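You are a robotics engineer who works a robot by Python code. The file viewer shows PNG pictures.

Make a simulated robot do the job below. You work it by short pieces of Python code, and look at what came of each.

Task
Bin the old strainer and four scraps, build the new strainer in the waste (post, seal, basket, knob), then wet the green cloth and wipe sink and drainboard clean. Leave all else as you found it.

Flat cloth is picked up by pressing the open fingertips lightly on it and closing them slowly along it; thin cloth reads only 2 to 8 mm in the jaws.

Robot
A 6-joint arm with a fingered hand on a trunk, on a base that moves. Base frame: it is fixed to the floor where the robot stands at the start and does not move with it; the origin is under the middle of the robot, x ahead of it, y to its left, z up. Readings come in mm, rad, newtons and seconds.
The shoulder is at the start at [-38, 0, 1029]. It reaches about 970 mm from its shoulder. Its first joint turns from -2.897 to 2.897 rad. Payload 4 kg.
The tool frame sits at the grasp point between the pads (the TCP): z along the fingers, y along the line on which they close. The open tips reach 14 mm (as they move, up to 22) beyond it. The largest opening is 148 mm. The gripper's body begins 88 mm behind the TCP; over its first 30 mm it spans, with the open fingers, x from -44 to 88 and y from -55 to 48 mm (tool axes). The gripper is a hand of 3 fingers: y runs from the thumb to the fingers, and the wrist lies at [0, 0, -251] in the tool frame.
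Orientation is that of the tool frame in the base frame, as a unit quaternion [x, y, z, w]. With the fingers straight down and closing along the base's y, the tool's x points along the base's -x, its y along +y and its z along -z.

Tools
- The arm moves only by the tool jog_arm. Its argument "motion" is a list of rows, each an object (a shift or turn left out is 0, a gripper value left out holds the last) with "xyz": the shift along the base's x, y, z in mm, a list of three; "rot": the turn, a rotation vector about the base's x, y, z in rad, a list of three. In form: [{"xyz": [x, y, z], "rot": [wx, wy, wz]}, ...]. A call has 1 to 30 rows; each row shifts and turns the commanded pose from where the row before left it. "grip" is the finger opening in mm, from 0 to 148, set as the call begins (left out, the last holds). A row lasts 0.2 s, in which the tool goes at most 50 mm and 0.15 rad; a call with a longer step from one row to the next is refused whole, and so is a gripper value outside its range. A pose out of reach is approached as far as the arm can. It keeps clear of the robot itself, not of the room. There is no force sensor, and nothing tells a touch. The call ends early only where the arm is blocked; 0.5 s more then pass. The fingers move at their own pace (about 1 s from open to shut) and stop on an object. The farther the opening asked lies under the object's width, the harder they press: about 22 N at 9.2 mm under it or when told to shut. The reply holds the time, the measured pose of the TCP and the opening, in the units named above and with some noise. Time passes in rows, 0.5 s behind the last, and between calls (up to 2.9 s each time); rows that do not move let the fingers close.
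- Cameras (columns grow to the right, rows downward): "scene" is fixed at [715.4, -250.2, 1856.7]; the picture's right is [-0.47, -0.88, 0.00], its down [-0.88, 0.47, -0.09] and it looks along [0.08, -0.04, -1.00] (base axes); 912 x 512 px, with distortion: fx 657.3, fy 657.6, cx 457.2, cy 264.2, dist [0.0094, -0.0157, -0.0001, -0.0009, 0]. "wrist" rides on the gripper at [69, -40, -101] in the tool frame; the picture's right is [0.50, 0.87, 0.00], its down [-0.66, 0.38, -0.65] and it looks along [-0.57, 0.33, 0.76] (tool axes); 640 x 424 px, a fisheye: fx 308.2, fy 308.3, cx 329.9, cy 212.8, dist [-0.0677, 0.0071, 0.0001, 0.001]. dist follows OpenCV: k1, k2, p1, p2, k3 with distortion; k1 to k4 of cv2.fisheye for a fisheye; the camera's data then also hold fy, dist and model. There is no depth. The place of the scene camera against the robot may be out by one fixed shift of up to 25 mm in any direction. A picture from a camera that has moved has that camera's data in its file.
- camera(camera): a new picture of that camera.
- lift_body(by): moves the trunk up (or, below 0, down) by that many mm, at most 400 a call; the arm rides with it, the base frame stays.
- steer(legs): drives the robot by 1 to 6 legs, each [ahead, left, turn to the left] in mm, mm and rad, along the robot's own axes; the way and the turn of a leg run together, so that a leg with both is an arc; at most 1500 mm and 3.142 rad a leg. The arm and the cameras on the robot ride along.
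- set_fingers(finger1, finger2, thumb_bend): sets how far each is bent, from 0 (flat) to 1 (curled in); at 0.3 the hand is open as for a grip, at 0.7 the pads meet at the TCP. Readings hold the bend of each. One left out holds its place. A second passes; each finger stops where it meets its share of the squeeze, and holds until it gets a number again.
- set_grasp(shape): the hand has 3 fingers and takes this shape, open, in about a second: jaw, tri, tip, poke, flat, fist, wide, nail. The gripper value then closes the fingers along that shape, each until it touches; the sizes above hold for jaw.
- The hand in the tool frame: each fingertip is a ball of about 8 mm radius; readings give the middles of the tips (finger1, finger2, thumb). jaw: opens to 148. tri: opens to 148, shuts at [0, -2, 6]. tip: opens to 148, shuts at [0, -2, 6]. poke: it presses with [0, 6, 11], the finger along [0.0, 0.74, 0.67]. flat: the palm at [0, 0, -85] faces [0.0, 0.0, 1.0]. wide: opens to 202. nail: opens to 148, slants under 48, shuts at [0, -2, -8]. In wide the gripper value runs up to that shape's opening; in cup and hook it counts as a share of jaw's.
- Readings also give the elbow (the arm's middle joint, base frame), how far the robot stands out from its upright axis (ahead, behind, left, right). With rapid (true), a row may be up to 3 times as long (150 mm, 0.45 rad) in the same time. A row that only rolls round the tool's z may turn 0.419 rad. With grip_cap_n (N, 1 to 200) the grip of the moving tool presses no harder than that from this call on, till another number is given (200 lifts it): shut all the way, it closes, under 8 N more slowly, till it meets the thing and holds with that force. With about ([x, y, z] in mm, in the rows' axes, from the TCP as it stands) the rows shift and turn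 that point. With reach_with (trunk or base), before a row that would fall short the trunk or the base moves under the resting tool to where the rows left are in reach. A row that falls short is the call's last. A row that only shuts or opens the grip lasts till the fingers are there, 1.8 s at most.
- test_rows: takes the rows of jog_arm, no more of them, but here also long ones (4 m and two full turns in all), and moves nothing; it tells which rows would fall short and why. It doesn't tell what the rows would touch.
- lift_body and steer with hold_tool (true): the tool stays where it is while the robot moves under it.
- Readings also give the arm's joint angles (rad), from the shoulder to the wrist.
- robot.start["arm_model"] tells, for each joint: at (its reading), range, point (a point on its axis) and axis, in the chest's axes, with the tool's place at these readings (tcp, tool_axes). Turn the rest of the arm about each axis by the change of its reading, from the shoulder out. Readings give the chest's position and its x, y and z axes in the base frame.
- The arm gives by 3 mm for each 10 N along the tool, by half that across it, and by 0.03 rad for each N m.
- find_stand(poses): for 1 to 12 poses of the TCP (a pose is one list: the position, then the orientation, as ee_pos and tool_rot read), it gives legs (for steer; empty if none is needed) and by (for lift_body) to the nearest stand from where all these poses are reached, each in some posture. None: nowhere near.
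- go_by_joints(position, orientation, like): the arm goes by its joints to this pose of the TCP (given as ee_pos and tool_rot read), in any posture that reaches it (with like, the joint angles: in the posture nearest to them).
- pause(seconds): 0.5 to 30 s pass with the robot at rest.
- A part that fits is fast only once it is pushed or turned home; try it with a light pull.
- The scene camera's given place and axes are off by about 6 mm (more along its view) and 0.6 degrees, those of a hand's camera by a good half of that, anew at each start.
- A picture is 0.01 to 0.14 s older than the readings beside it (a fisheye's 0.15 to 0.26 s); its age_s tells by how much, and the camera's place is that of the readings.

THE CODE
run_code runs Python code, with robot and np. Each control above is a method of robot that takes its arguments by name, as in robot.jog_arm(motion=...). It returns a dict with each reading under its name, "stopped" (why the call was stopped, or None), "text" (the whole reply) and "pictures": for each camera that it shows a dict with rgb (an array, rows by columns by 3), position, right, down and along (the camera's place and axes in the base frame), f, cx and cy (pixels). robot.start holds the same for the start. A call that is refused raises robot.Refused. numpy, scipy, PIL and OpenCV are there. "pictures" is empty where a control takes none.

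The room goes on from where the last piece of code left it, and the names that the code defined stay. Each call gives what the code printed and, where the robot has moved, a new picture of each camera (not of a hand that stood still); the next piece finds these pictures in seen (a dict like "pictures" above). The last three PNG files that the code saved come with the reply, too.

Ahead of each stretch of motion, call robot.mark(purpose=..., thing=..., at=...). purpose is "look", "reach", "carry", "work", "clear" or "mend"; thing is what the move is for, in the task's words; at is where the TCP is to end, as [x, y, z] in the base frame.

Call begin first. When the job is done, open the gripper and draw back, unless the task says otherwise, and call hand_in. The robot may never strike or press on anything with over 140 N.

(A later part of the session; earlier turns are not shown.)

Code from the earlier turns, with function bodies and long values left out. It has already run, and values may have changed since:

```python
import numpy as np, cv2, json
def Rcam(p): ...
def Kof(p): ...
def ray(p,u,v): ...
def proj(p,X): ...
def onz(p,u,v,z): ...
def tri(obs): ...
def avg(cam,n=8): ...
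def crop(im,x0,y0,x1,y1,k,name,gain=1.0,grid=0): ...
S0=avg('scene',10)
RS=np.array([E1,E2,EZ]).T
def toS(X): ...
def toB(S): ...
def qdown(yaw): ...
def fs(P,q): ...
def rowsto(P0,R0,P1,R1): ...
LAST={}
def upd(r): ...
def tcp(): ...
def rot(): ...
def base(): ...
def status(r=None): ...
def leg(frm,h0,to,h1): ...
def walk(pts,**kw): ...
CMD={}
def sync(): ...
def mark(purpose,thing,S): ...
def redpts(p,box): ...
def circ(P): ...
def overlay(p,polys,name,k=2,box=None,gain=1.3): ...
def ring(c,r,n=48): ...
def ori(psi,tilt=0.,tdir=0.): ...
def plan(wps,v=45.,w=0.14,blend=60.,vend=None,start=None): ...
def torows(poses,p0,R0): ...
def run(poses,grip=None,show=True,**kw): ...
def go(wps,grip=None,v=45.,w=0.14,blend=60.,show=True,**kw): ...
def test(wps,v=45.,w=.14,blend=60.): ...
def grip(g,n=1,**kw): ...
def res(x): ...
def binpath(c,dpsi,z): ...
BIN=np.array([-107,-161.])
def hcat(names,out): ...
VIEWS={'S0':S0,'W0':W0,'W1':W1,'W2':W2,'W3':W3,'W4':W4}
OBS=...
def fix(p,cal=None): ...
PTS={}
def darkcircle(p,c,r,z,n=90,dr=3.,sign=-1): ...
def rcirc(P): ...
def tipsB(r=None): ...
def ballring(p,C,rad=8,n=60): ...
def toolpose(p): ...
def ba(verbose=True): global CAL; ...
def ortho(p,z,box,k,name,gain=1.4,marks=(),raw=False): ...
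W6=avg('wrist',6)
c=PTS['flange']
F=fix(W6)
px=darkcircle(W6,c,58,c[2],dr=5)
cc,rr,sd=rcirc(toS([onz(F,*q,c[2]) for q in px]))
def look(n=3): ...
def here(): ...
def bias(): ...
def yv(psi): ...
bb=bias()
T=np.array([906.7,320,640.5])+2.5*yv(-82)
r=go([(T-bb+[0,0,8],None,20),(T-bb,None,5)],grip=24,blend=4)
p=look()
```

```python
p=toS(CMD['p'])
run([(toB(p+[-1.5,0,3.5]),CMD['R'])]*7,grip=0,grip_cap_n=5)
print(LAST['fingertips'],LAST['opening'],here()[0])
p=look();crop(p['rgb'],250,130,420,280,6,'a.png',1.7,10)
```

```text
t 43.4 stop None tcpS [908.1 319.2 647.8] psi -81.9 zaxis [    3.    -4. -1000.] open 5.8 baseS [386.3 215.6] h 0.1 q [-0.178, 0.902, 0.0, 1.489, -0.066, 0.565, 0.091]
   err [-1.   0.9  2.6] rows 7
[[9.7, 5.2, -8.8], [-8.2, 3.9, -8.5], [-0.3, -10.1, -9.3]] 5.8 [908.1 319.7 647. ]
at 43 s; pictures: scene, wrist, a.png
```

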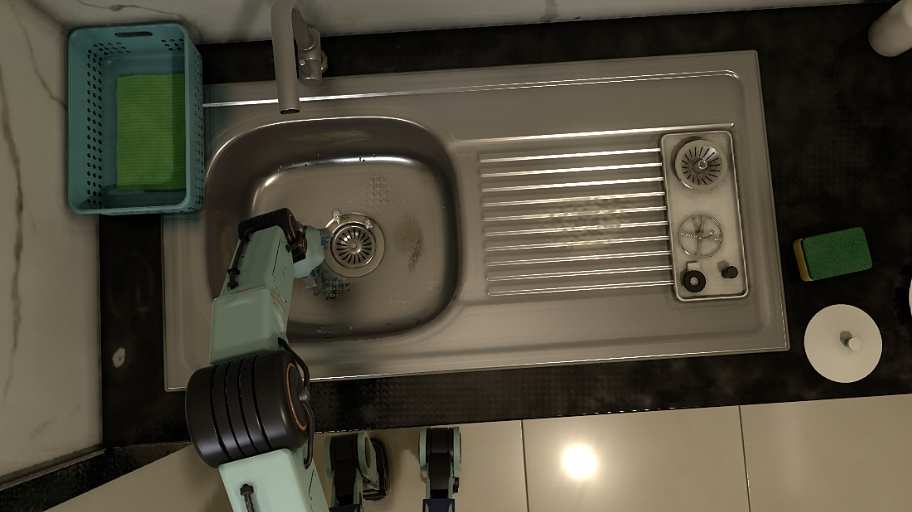

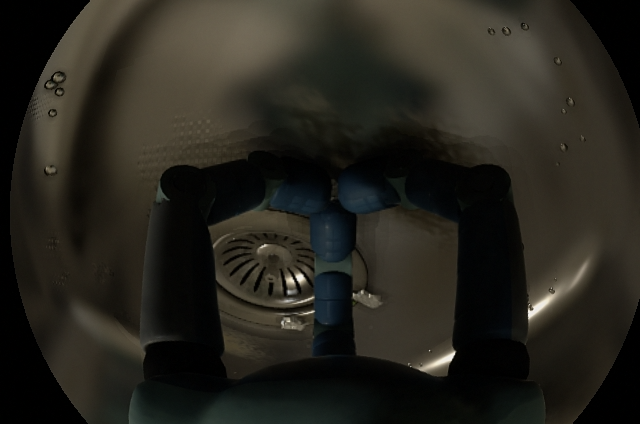

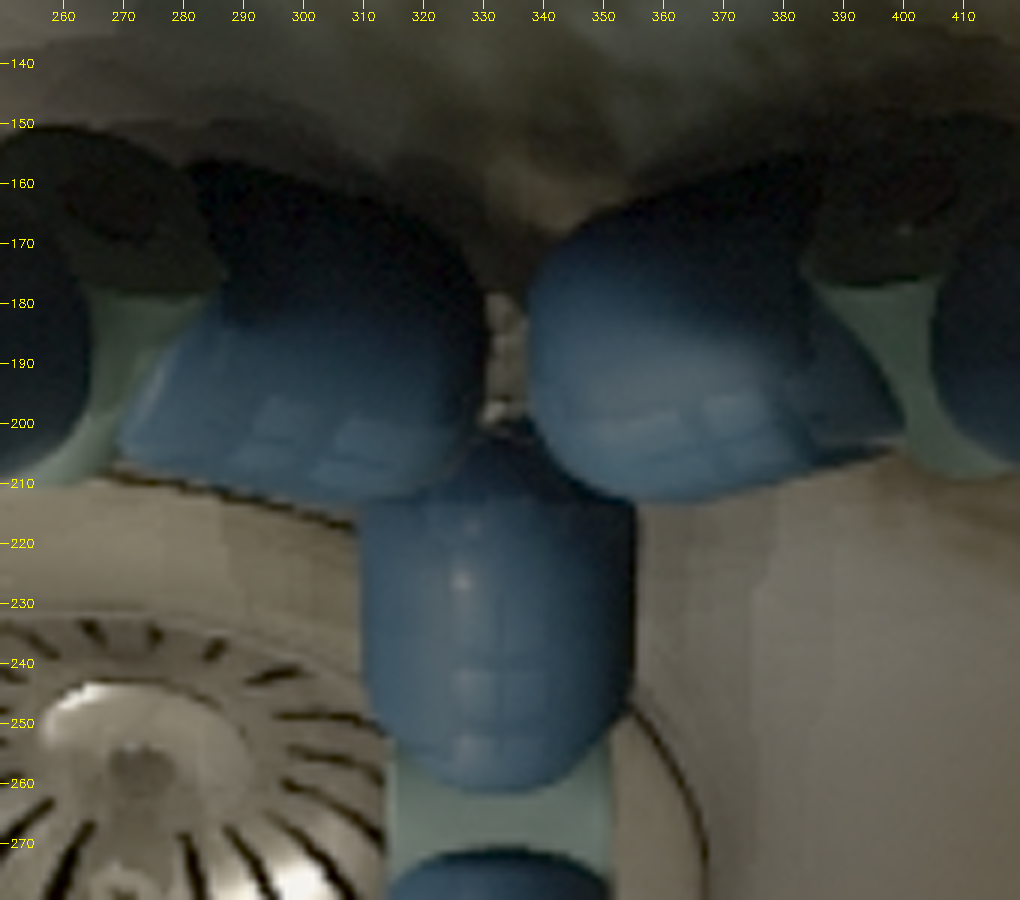

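```python
mark('carry','scrap',[-100,-150,470])
p=toS(CMD['p'])
run([(toB(p+[0,0,8*i]),CMD['R']) for i in range(1,6)])
print(LAST['fingertips'],LAST['opening'])
p=look();crop(p['rgb'],250,100,420,280,6,'a.png',1.7,10)
```

```text
t 44.8 stop None tcpS [907.8 319.  685.5] psi -81.7 zaxis [    1.    -3. -1000.] open 5.7 baseS [386.3 215.6] h 0.1 q [-0.18, 0.82, 0.0, 1.524, -0.065, 0.614, 0.091]
   err [-1.2  0.7  0.3] rows 5
[[9.0, 5.0, -9.3], [-8.5, 5.1, -8.4], [-0.3, -10.1, -9.3]] 5.7
at 45 s; pictures: scene, wrist, a.png
```

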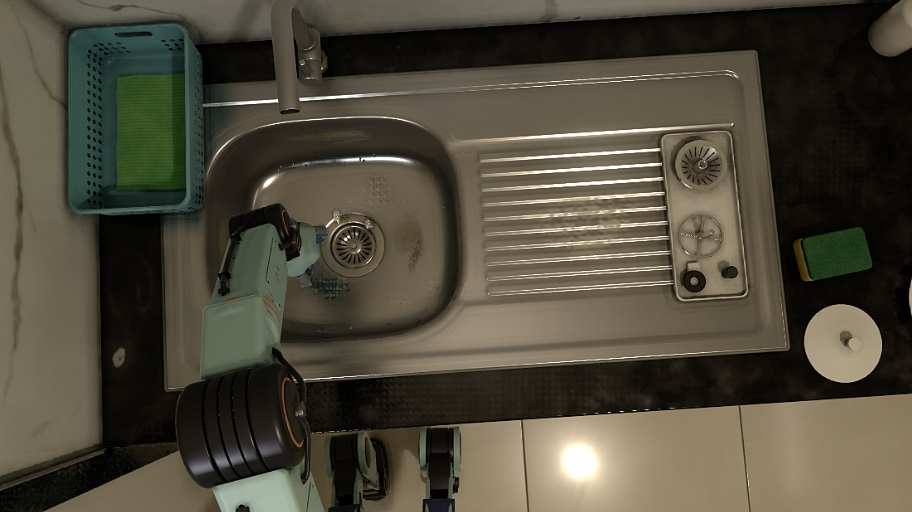

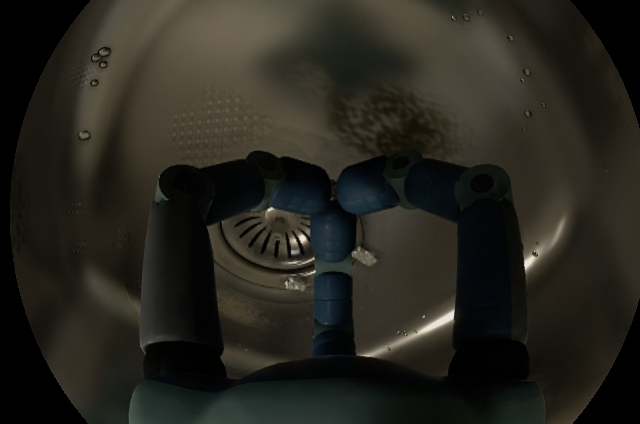

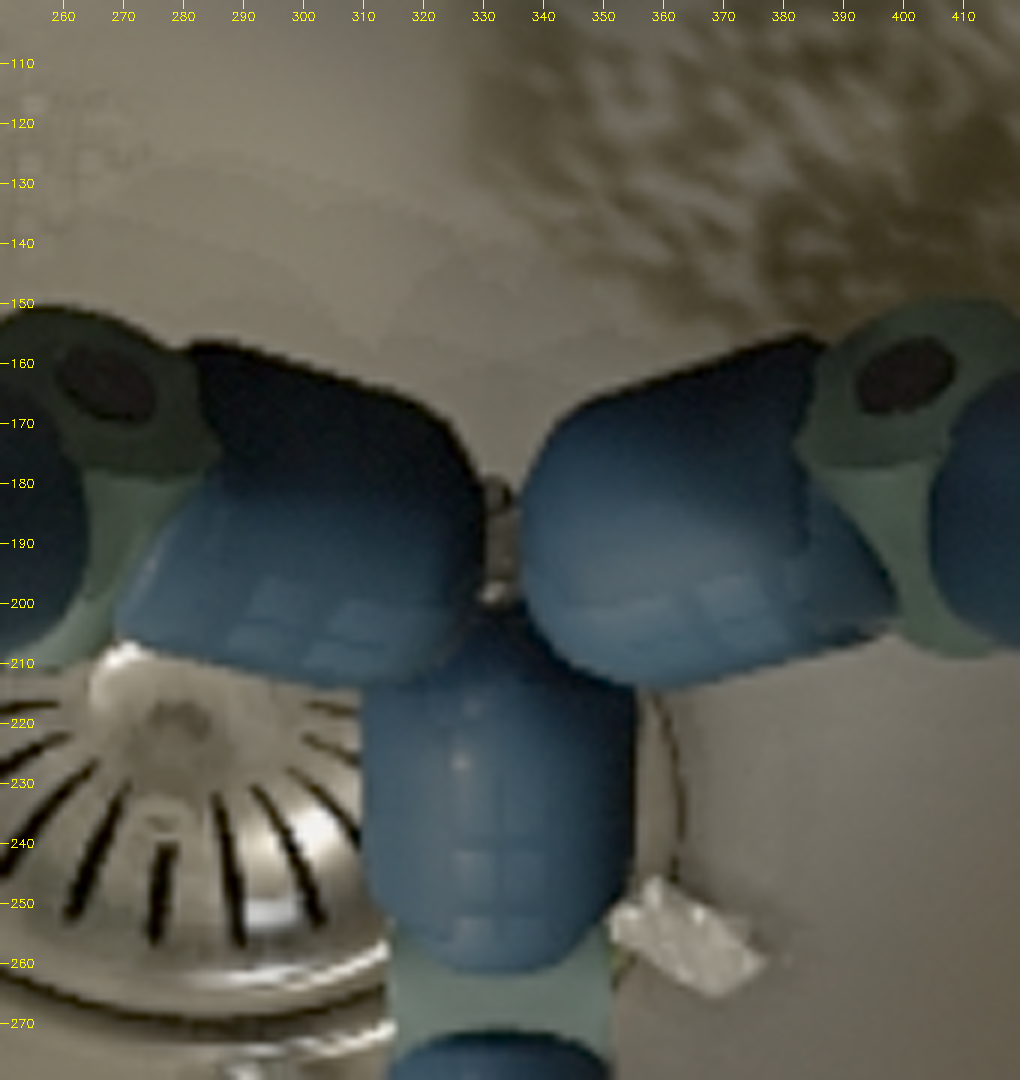

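```python
def tobin(psi0,zend=420,psi1=None):
    psi1=psi0-70 if psi1 is None else psi1
    p=toS(CMD['p']); f=lambda t: ori(psi0+(psi1-psi0)*t)
    return [([p[0]-25,p[1]-35,900],f(.05)),([500,-110,900],f(.45)),([110,-200,620],f(.8)),([-97,-153,zend],f(1))]
wps=tobin(-82)
ps=plan(wps,v=49.5,blend=130); print(len(ps)); print(np.array([toS(p) for p,_ in ps])[:16].round())
test(wps,v=49.5,blend=130)
```

```text
32
[[ 906.  314.  711.]
 [ 900.  306.  759.]
 [ 895.  298.  806.]
 [ 882.  283.  850.]
 [ 858.  258.  883.]
 [ 827.  225.  898.]
 [ 793.  190.  900.]
 [ 759.  156.  900.]
 [ 726.  121.  900.]
 [ 692.   86.  900.]
 [ 658.   52.  900.]
 [ 624.   17.  900.]
 [ 590.  -17.  900.]
 [ 555.  -50.  897.]
 [ 517.  -79.  888.]
 [ 478. -103.  874.]]
32 every row is in reach
at 45 s; pictures: scene, wrist
```

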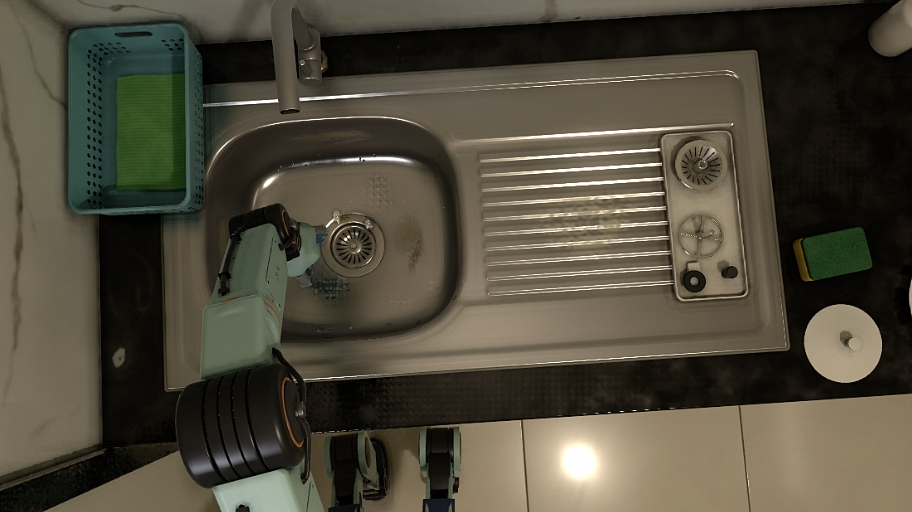

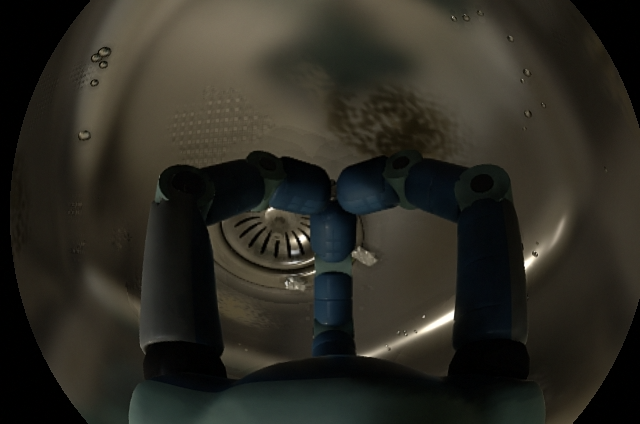

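```python
def tobin(psi0,zend=430,psi1=None,zc=885):
    psi1=psi0-70 if psi1 is None else psi1
    p=toS(CMD['p']); f=lambda t: ori(psi0+(psi1-psi0)*t)
    return [([p[0]-45,p[1]-50,zc],f(.05)),([490,-85,zc],f(.45)),([130,-165,640],f(.8)),([-95,-151,zend],f(1))]
ps=plan(tobin(-82),v=49.8,blend=130); print(len(ps))
r=run(ps); print(r['fingertips'])
p=look(); F=fix(p); overlay(F,[ring([*BIN,269],117,100)],'a.png',gain=1.6)
```

```text
30
t 51.4 stop None tcpS [ -95.2 -151.1  432.5] psi -152.0 zaxis [   -0.    -4. -1000.] open 5.5 baseS [386.3 215.6] h 0.1 q [2.368, 1.787, 0.0, 0.967, 0.26, 0.538, -1.518]
   err [-0.2 -0.1  2.5] rows 30
[[9.0, 5.0, -9.3], [-6.7, 4.3, -8.0], [-0.3, -10.1, -9.3]]
at 51 s; pictures: scene, wrist, a.png
```

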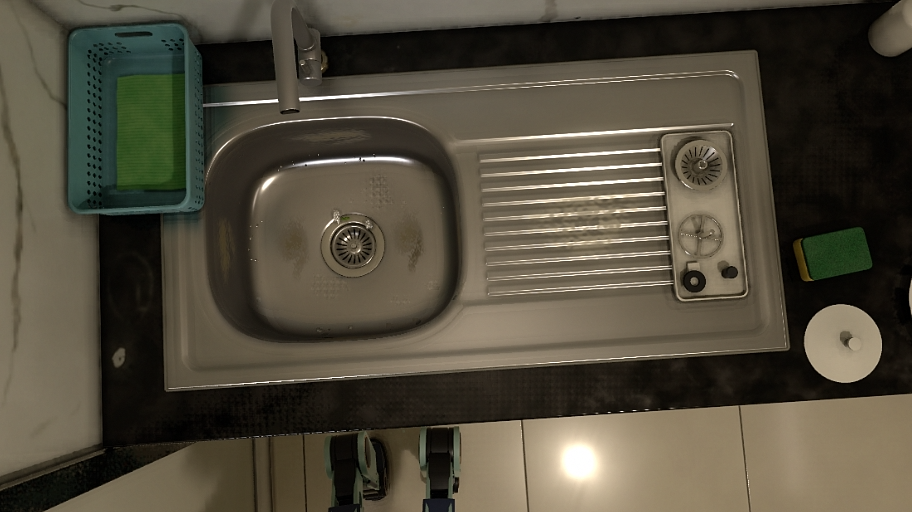

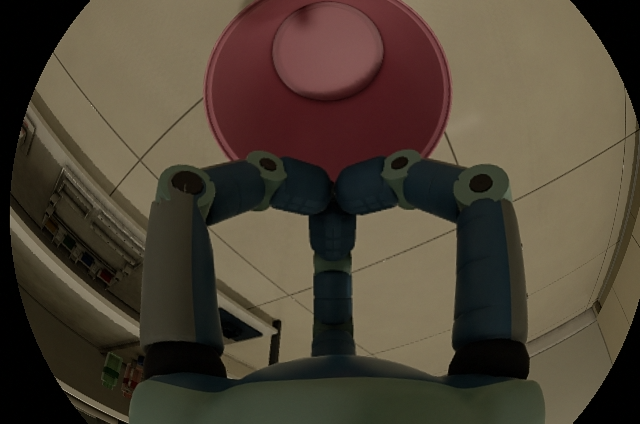

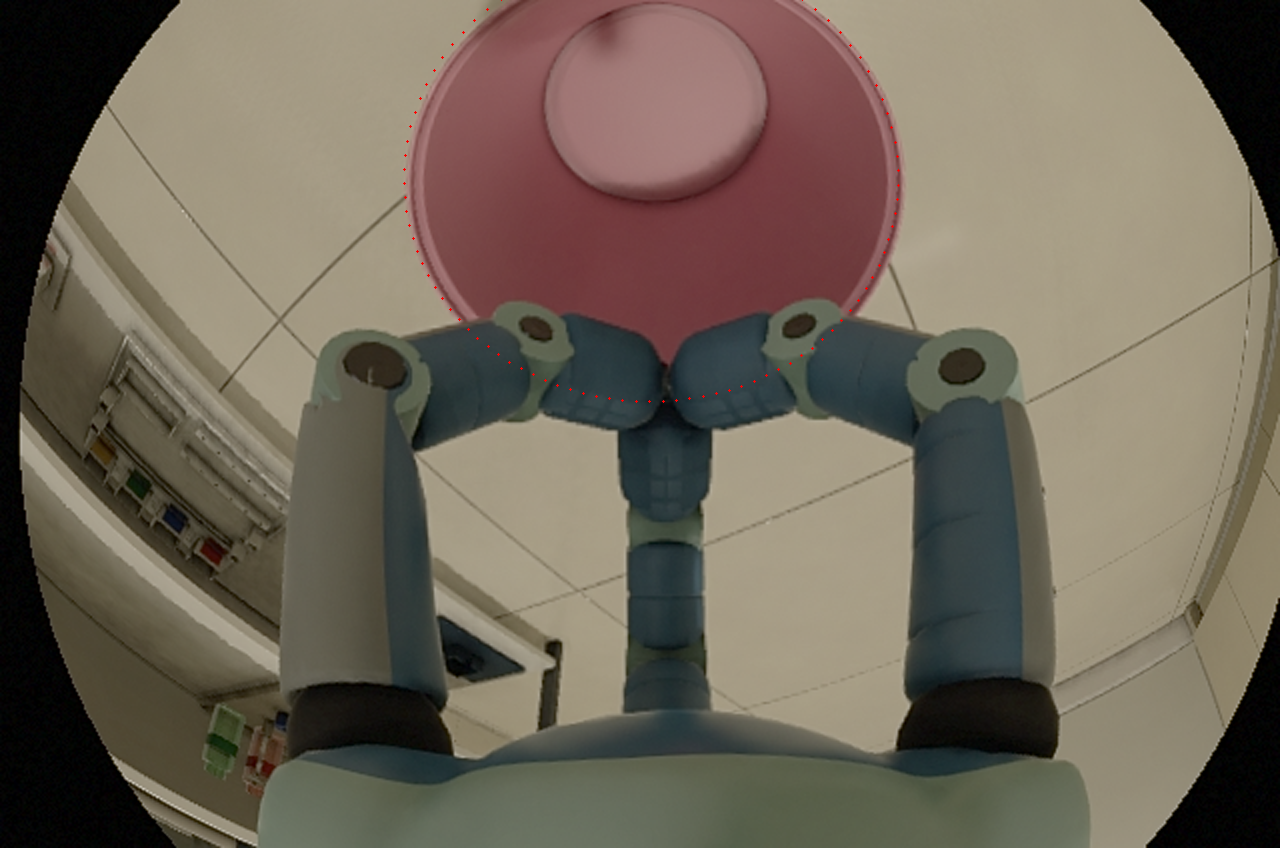

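```python
crop(p['rgb'],290,160,380,230,8,'b.png',1.9,10)
mark('clear','scrap',toS(CMD['p']))
grip(30,grip_cap_n=20)
p=look(); crop(p['rgb'],250,0,410,230,5,'a.png',1.6,10)
```

```text
open 30.3 [[21.2, 10.8, -8.1], [-20.3, 12.4, -8.2], [-0.3, -23.2, -8.0]] [0.67, 0.67, 0.55] None
at 53 s; pictures: scene, wrist, b.png, a.png
```

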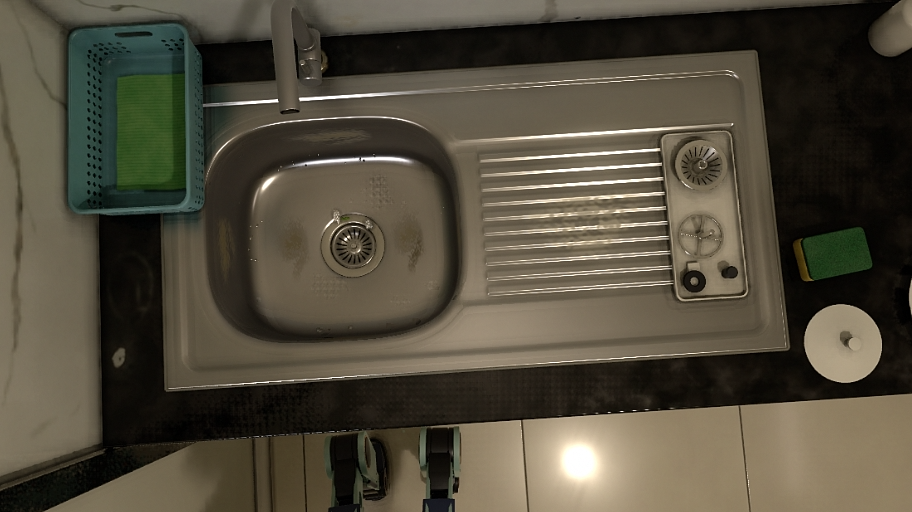

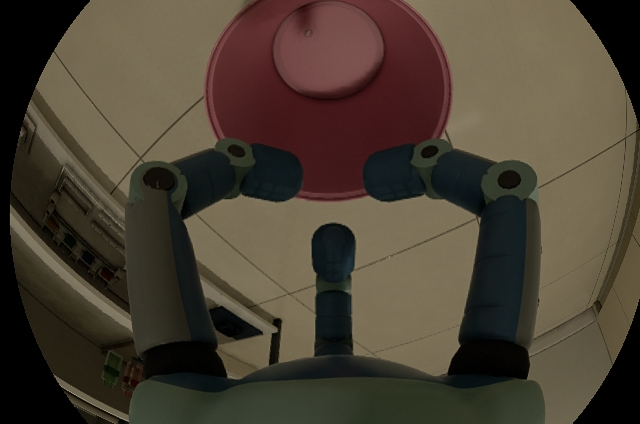

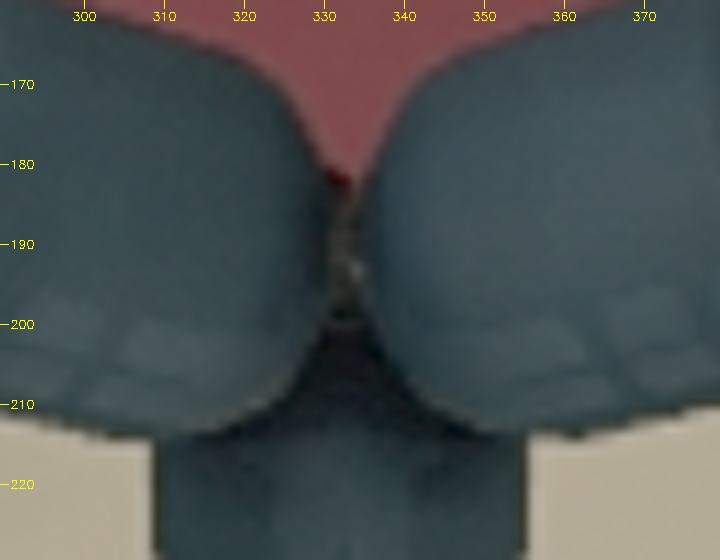

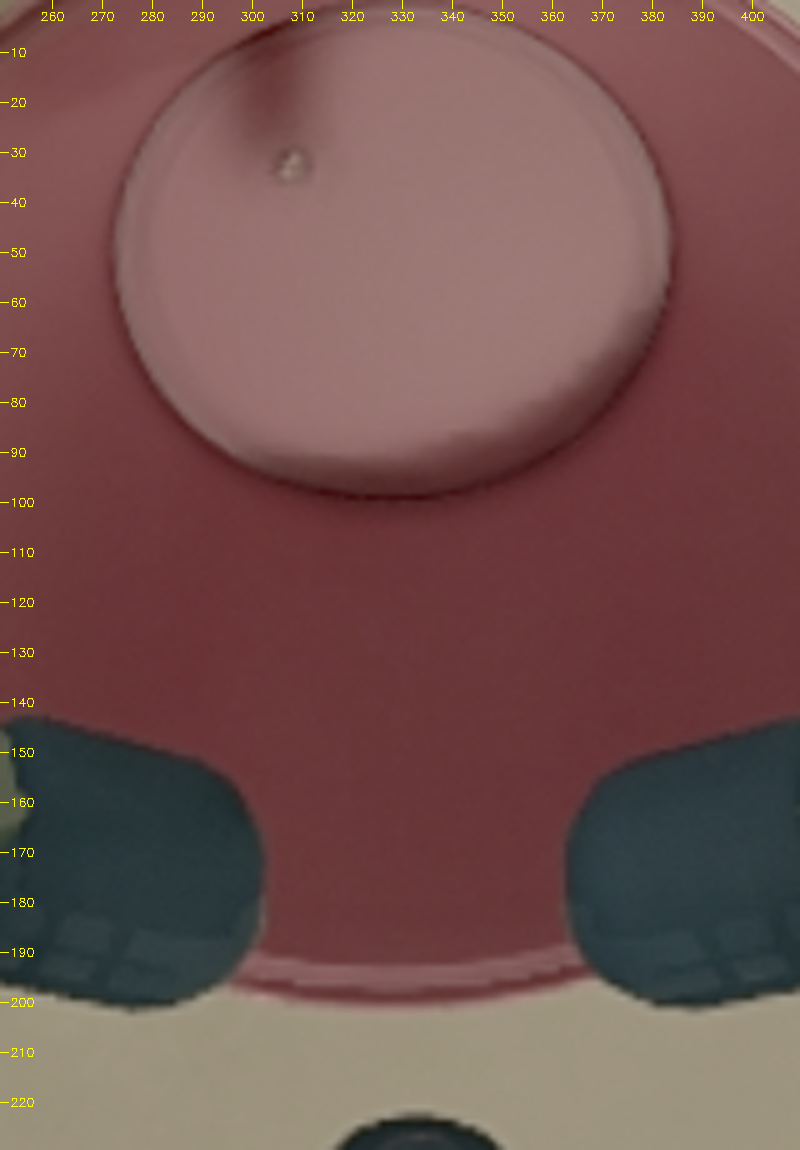

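```python
def psinow():
    Rm=RS.T@CMD['R'].as_matrix(); a=np.degrees(np.arctan2(-Rm[0,1],Rm[1,1])); return a if a<60 else a-360
def frombin(T,psi1,zc=885):
    psi0=psinow(); f=lambda t: ori(psi0+(psi1-psi0)*t)
    return [([130,-165,640],f(.2)),([490,-85,zc],f(.55)),([T[0]-55,T[1]-40,zc],f(.9)),(T,f(1))]
T=np.array([960,209.3,700])
mark('reach','scrap',[960,209,644])
ps=plan(frombin(T,-19),v=49.8,w=.148,blend=130); print(len(ps))
r=run(ps,grip=28)
W7=look(4); VIEWS['W7']=W7; print(here()[0],bias())
_=ortho(W7,643,(900,1010,170,300),8,'a.png',gain=1.6,marks=[PTS[n] for n in ('s_right','s_green','s_big')])
```

```text
30
t 59.1 stop None tcpS [959.9 211.9 701.8] psi -18.8 zaxis [   -4.    -4. -1000.] open 27.8 baseS [386.3 215.6] h 0.1 q [0.009, 0.873, 0.0, 1.328, -0.003, 0.756, -1.246]
   err [-0.1  2.6  1.8] rows 30
[959.2 211.9 701.4] [-0.8  2.6  1.4]
at 59 s; pictures: scene, wrist, a.png
```

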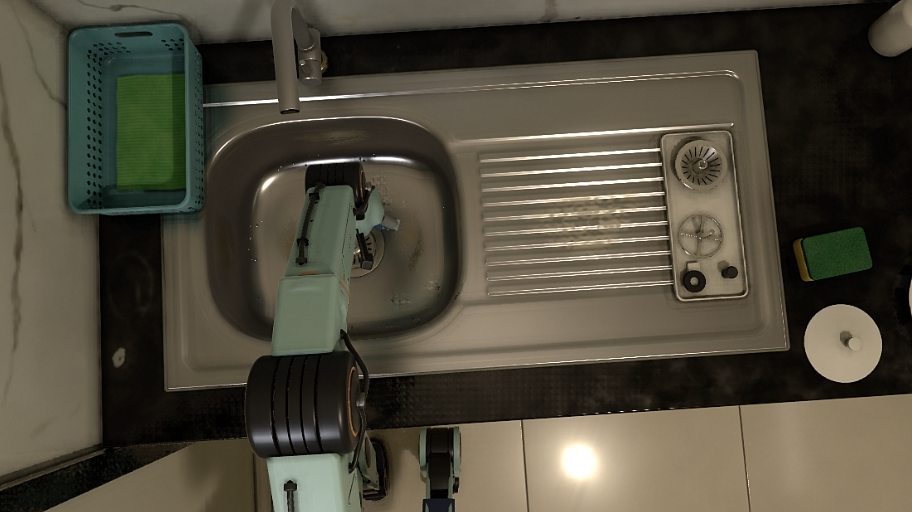

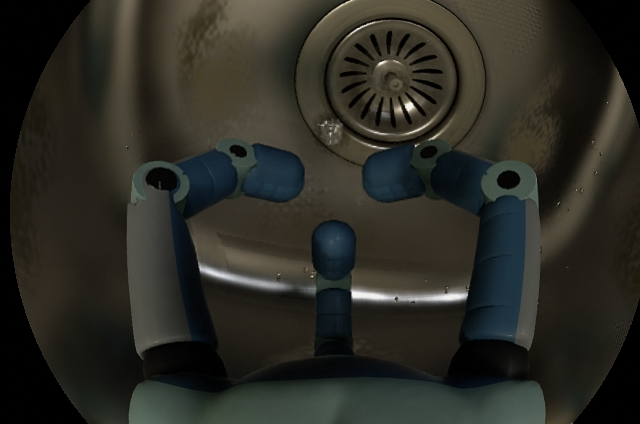

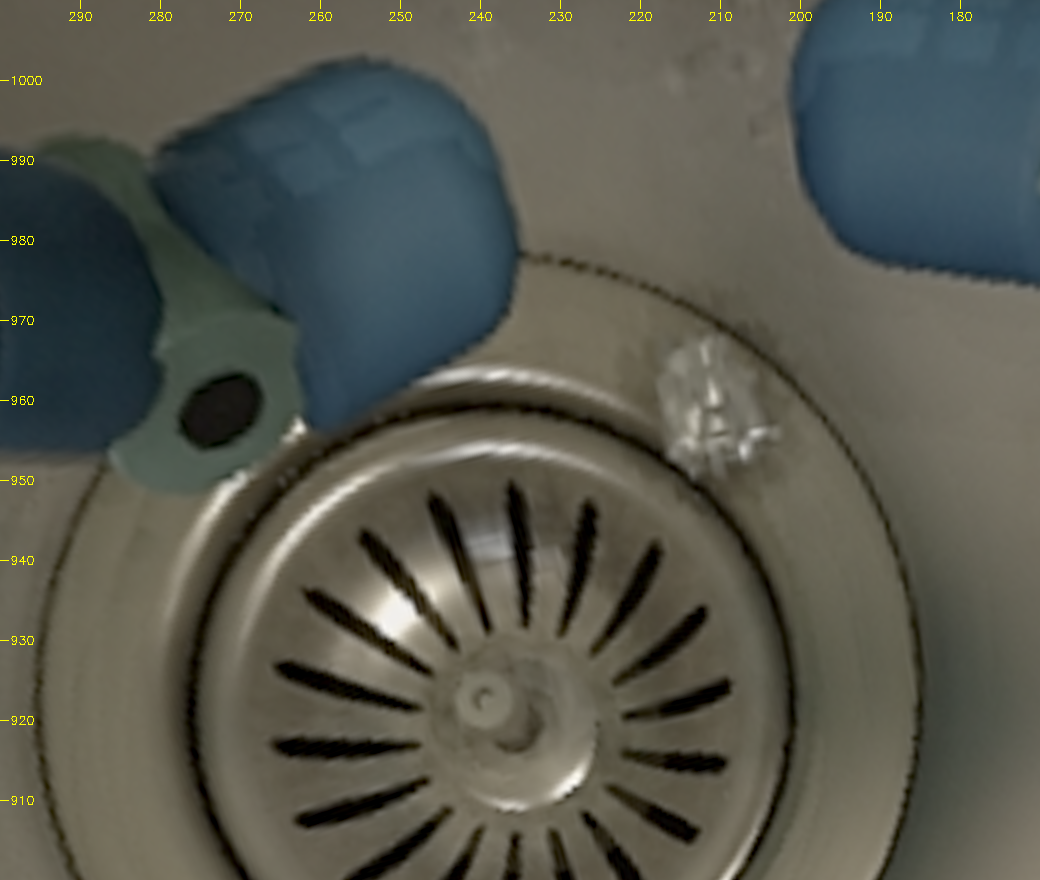

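```python
def pinch(T,bb,g=None,cap=5,n=6):
    T=np.array(T,float)
    go([(T-bb+[0,0,10],None,25),(T-bb,None,5)],blend=4,grip=g,show=False)
    a=here()[0]; print('down',a,'asked',T,LAST['fingertips'])
    p1=look(2)
    grip(0,grip_cap_n=cap); print('shut',here()[0])
    return p1
def lift(n=5,st=8):
    p=toS(CMD['p']); run([(toB(p+[0,0,st*i]),CMD['R']) for i in range(1,n+1)],show=False); print('lifted',LAST['opening'],LAST['fingertips'])
p1=pinch([959.7,210.3,643.5],np.array([-.5,2,1.]))
mark('carry','scrap',[-95,-151,430])
lift()
p=look();crop(p1['rgb'],250,130,420,280,5,'a.png',1.7,10);crop(p['rgb'],230,90,450,280,5,'b.png',1.7,10)
```

```text
down [961.  209.2 644.3] asked [959.7 210.3 643.5] [[18.9, 11.0, -8.2], [-18.1, 11.5, -9.4], [0.1, -22.0, -8.4]]
open 15.5 [[12.5, 6.9, -8.0], [-11.4, 8.3, -9.0], [0.0, -15.9, -9.0]] [0.72, 0.72, 0.6] None
shut [960.8 208.9 644.2]
lifted 12.9 [[12.3, 7.1, -8.2], [-10.3, 6.8, -9.3], [0.2, -14.0, -7.2]]
at 63 s; pictures: scene, wrist, a.png, b.png
```

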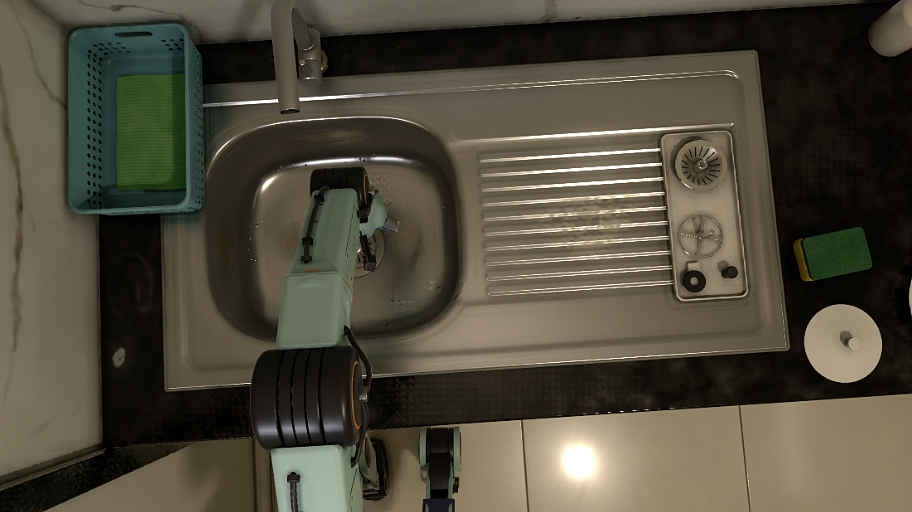

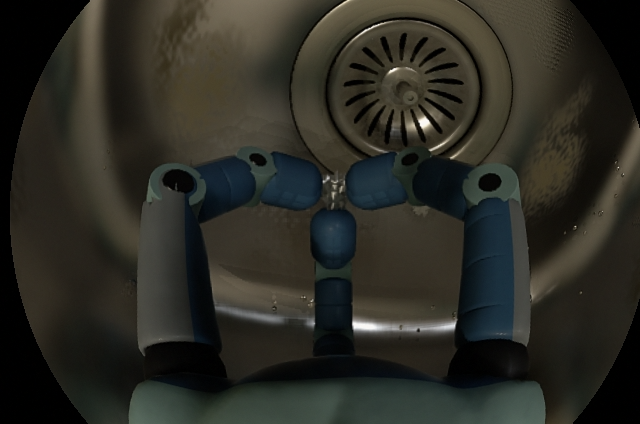

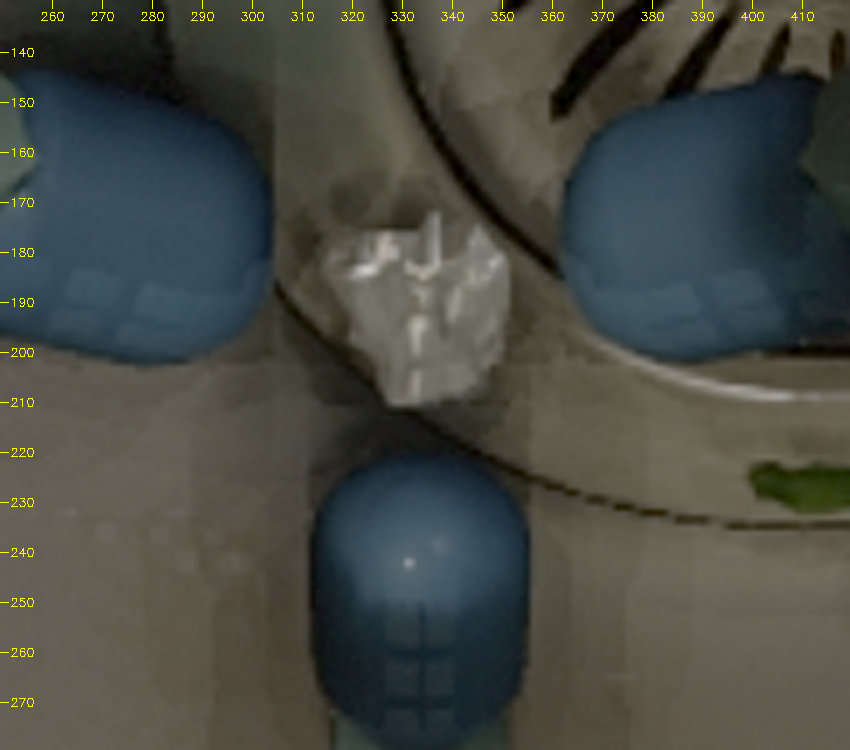

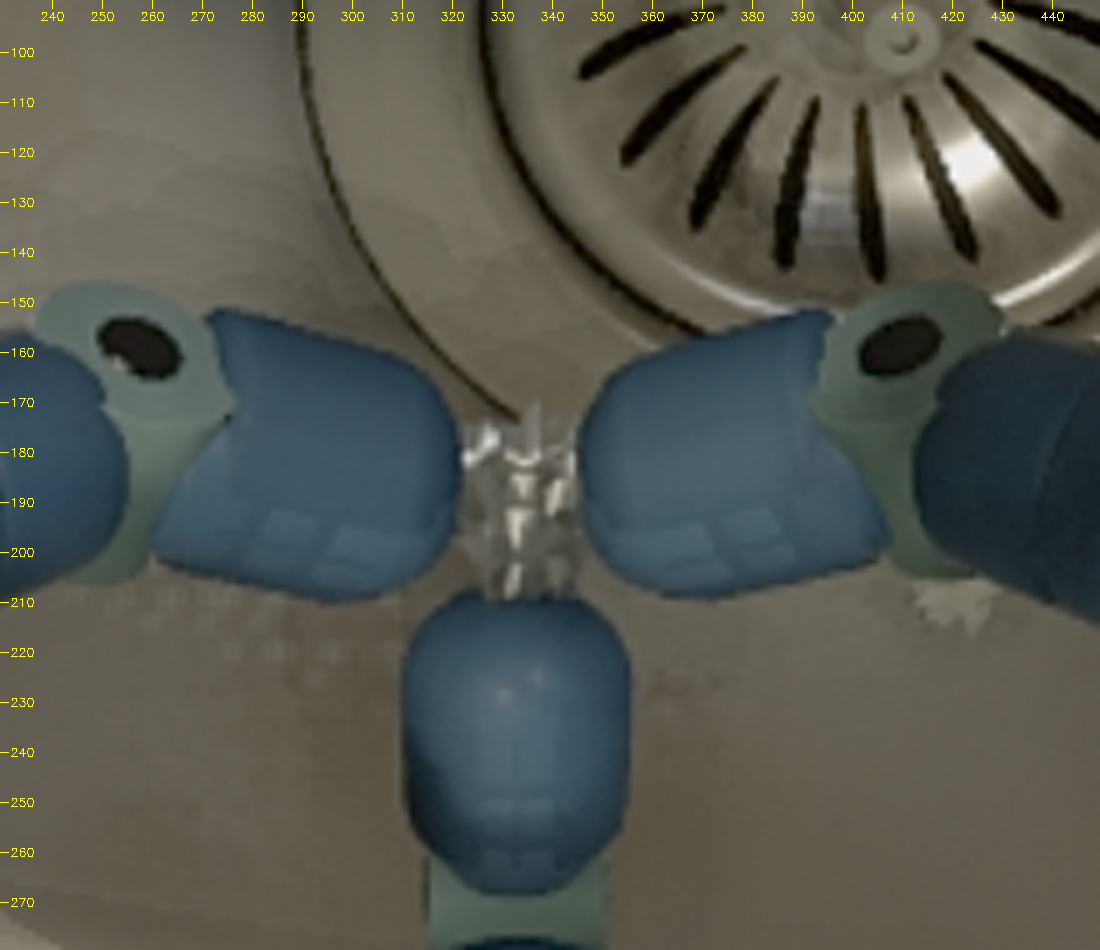

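```python
for z in (1000,1030,1060): print('spout',toS(onz(fix(S0),289.5,111,z)))
def dump(name='a.png',g=30):
    ps=plan(tobin(psinow(),psi1=max(psinow()-85,-150)),v=49.8,blend=130)
    r=run(ps,show=False); print('at bin',len(ps),toS(tcp()),r['opening'])
    mark('clear','scrap',toS(CMD['p']))
    grip(g,grip_cap_n=20)
    p=look(); crop(p['rgb'],250,0,410,230,4,name,1.6,10)
dump()
mark('reach','scrap',[984,267.5,645])
T=np.array([984,267.5,690]); psi0=psinow(); f=lambda t: ori(psi0+(0-psi0)*t)
ps=plan([([130,-165,640],f(.2)),([490,-85,885],f(.55)),([890,220,885],f(.9)),(T,f(1))],v=49.8,w=.148,blend=130); print(len(ps),[toS(q[0]) for q in ps[-6:]])
r=run(ps,grip=26)
W8=look(4); VIEWS['W8']=W8; print(here()[0],bias())
_=ortho(W8,641.5,(900,1010,210,320),8,'b.png',gain=1.6,marks=[PTS[n] for n in ('s_green','s_big')])
```

```text
spout [1058.7  262.8 1000. ]
spout [1048.4  256.  1030. ]
spout [1038.1  249.1 1060. ]
at bin 30 [ -96.2 -148.7  428.7] 12.6
open 29.4 [[20.0, 11.6, -7.6], [-20.4, 11.2, -9.2], [-0.1, -22.9, -8.5]] [0.67, 0.67, 0.55] None
30 [array([872.4, 204.2, 865.5]), array([905.9, 226.1, 836.3]), array([932.2, 241.2, 797.1]), array([953.4, 252. , 753.4]), array([974.5, 262.7, 709.7]), array([984. , 267.5, 690. ])]
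t 77.1 stop None tcpS [982.2 268.4 693.2] psi 0.1 zaxis [   -1.    -4. -1000.] open 25.2 baseS [386.3 215.6] h 0.1 q [-0.08, 0.948, 0.0, 1.189, -0.024, 0.822, -1.475]
   err [-1.8  0.9  3.2] rows 30
[983.4 268.5 692.4] [-0.6  1.   2.4]
at 77 s; pictures: scene, wrist, a.png, b.png
```

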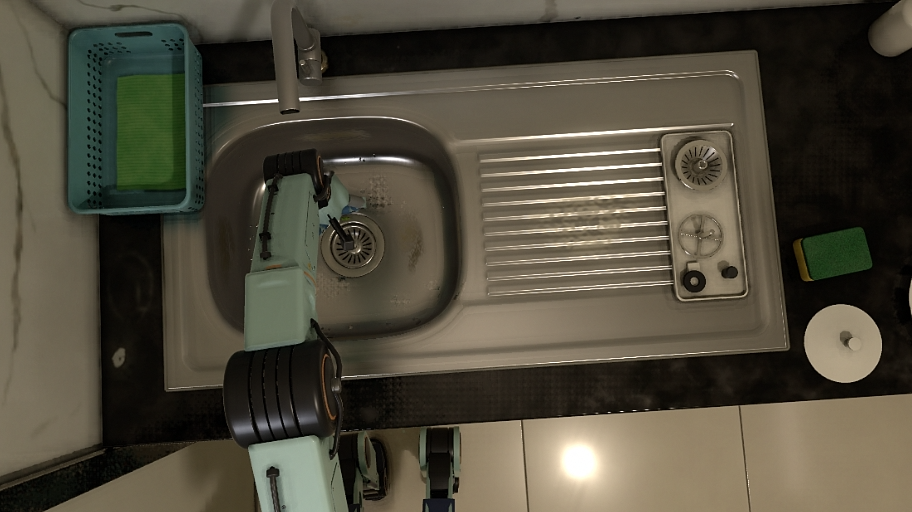

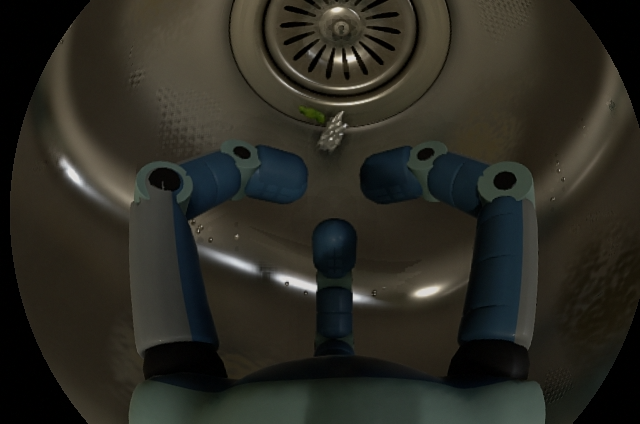

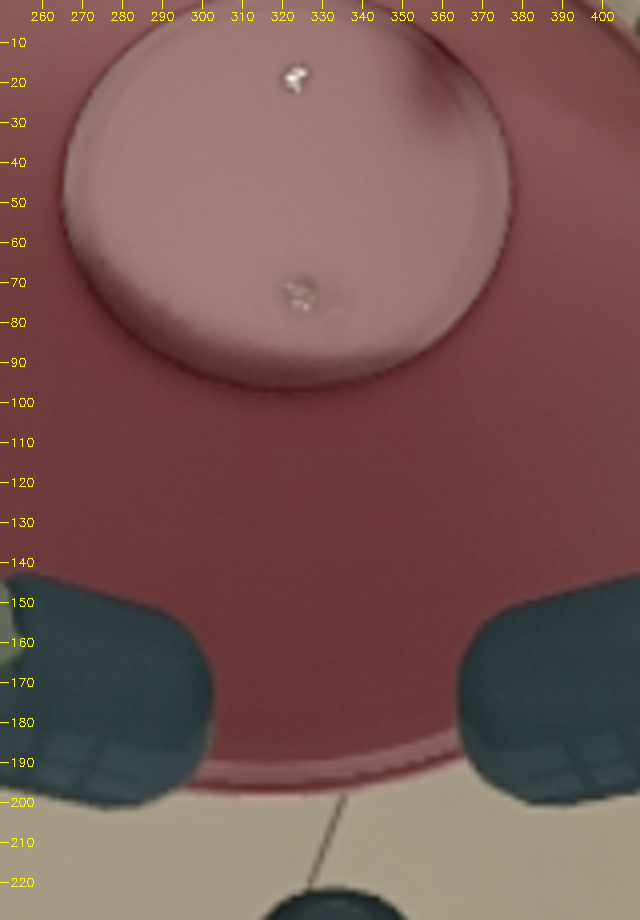

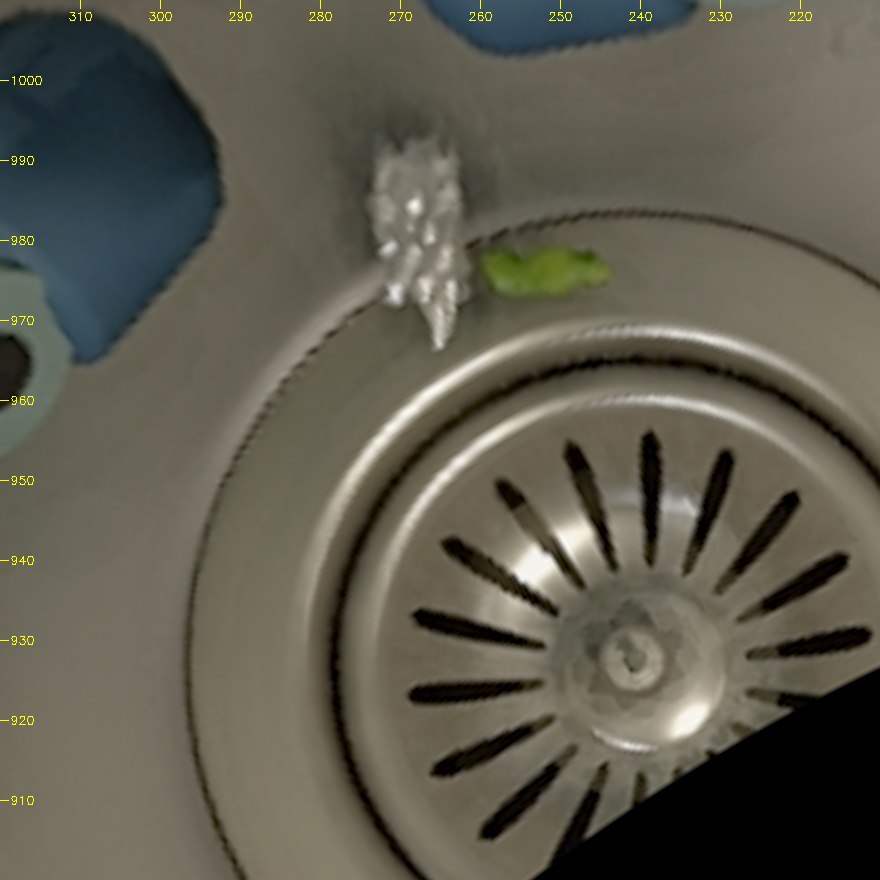

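```python
p1=pinch([986,267.8,644],np.array([0,1,1.5]))
mark('carry','scrap',[-95,-151,430])
lift()
p=look();crop(p1['rgb'],250,130,420,280,5,'a.png',1.7,10);crop(p['rgb'],230,90,450,280,5,'b.png',1.7,10)
```

```text
down [986.7 268.5 645.8] asked [986.  267.8 644. ] [[17.7, 11.2, -7.5], [-16.8, 10.4, -9.7], [0.0, -20.8, -8.6]]
open 13.2 [[12.3, 7.3, -8.2], [-12.0, 6.9, -9.8], [-0.4, -14.0, -8.2]] [0.72, 0.72, 0.61] None
shut [986.6 268.  645.8]
lifted 0.0 [[7.5, 3.4, -7.2], [-5.0, 3.3, -7.0], [-0.2, -8.9, -6.4]]
at 81 s; pictures: scene, wrist, a.png, b.png
```

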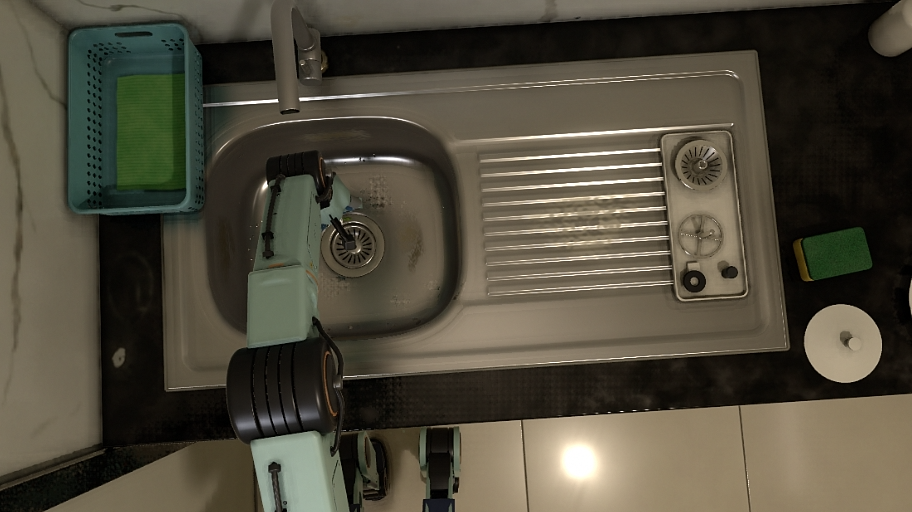

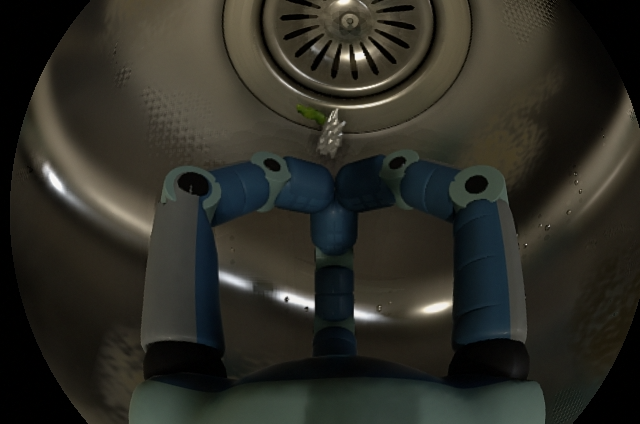

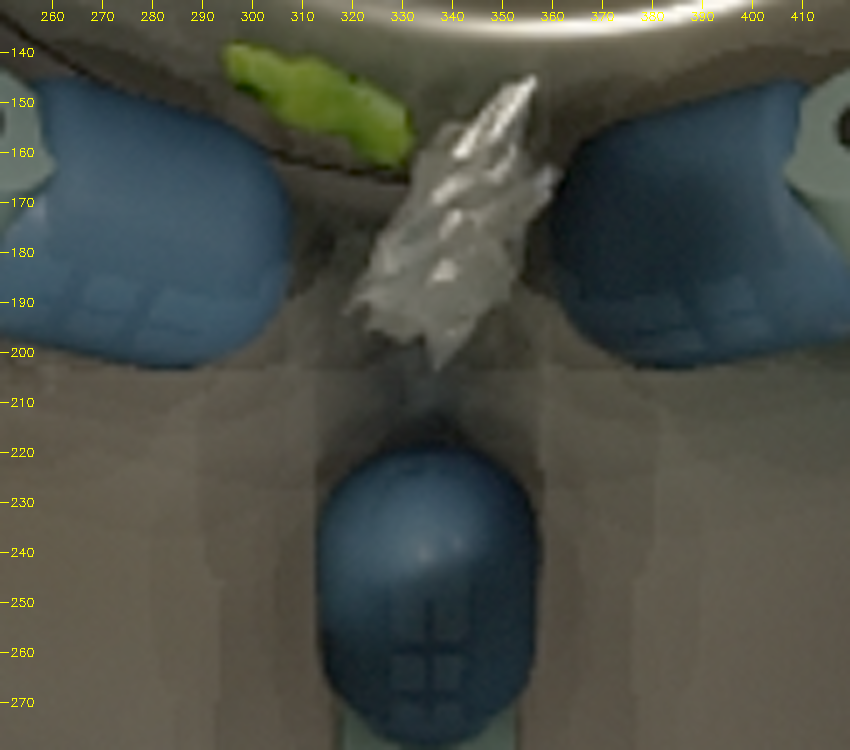

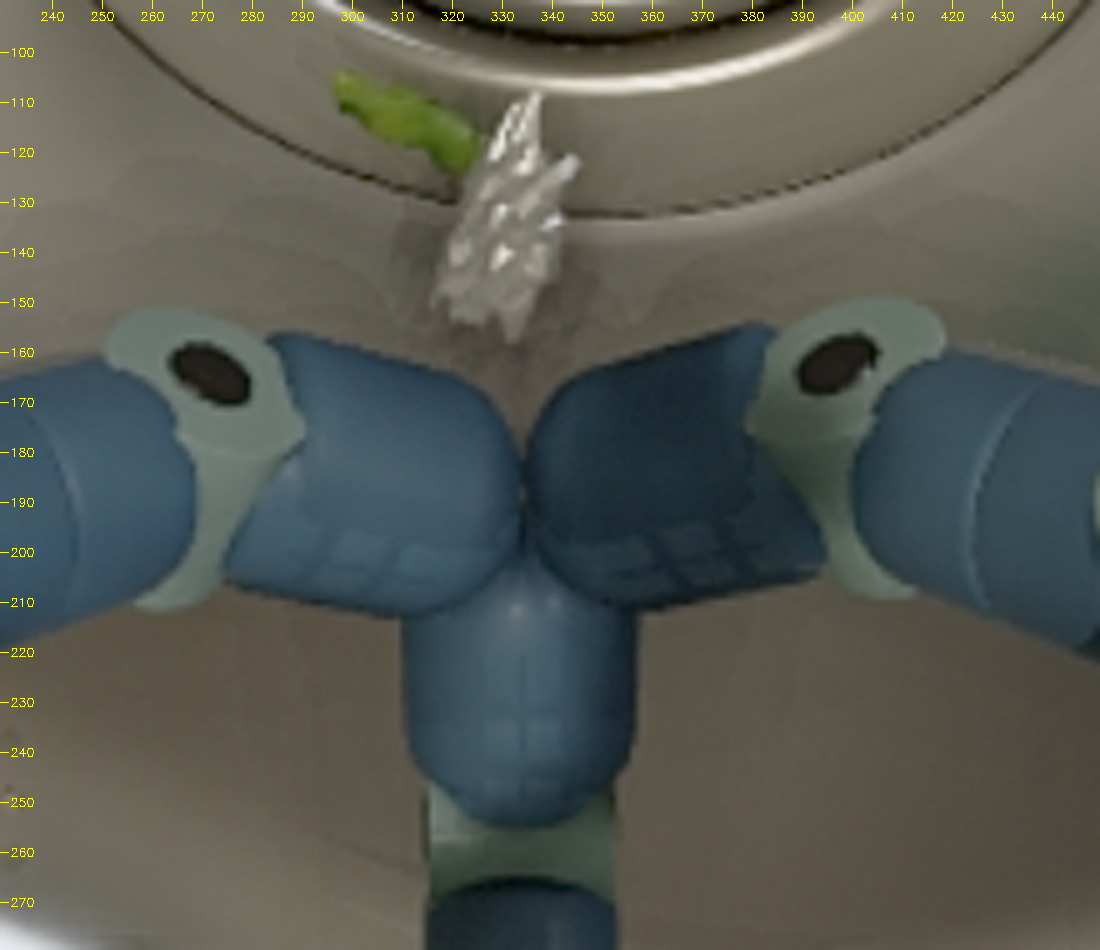

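```python
print(here()[0],bias())
_=ortho(p,642,(940,1010,225,300),12,'b.png',gain=1.6)
```

```text
[985.5 269.7 681. ] [-0.5  2.9 -1.5]
at 81 s; pictures: b.png
```

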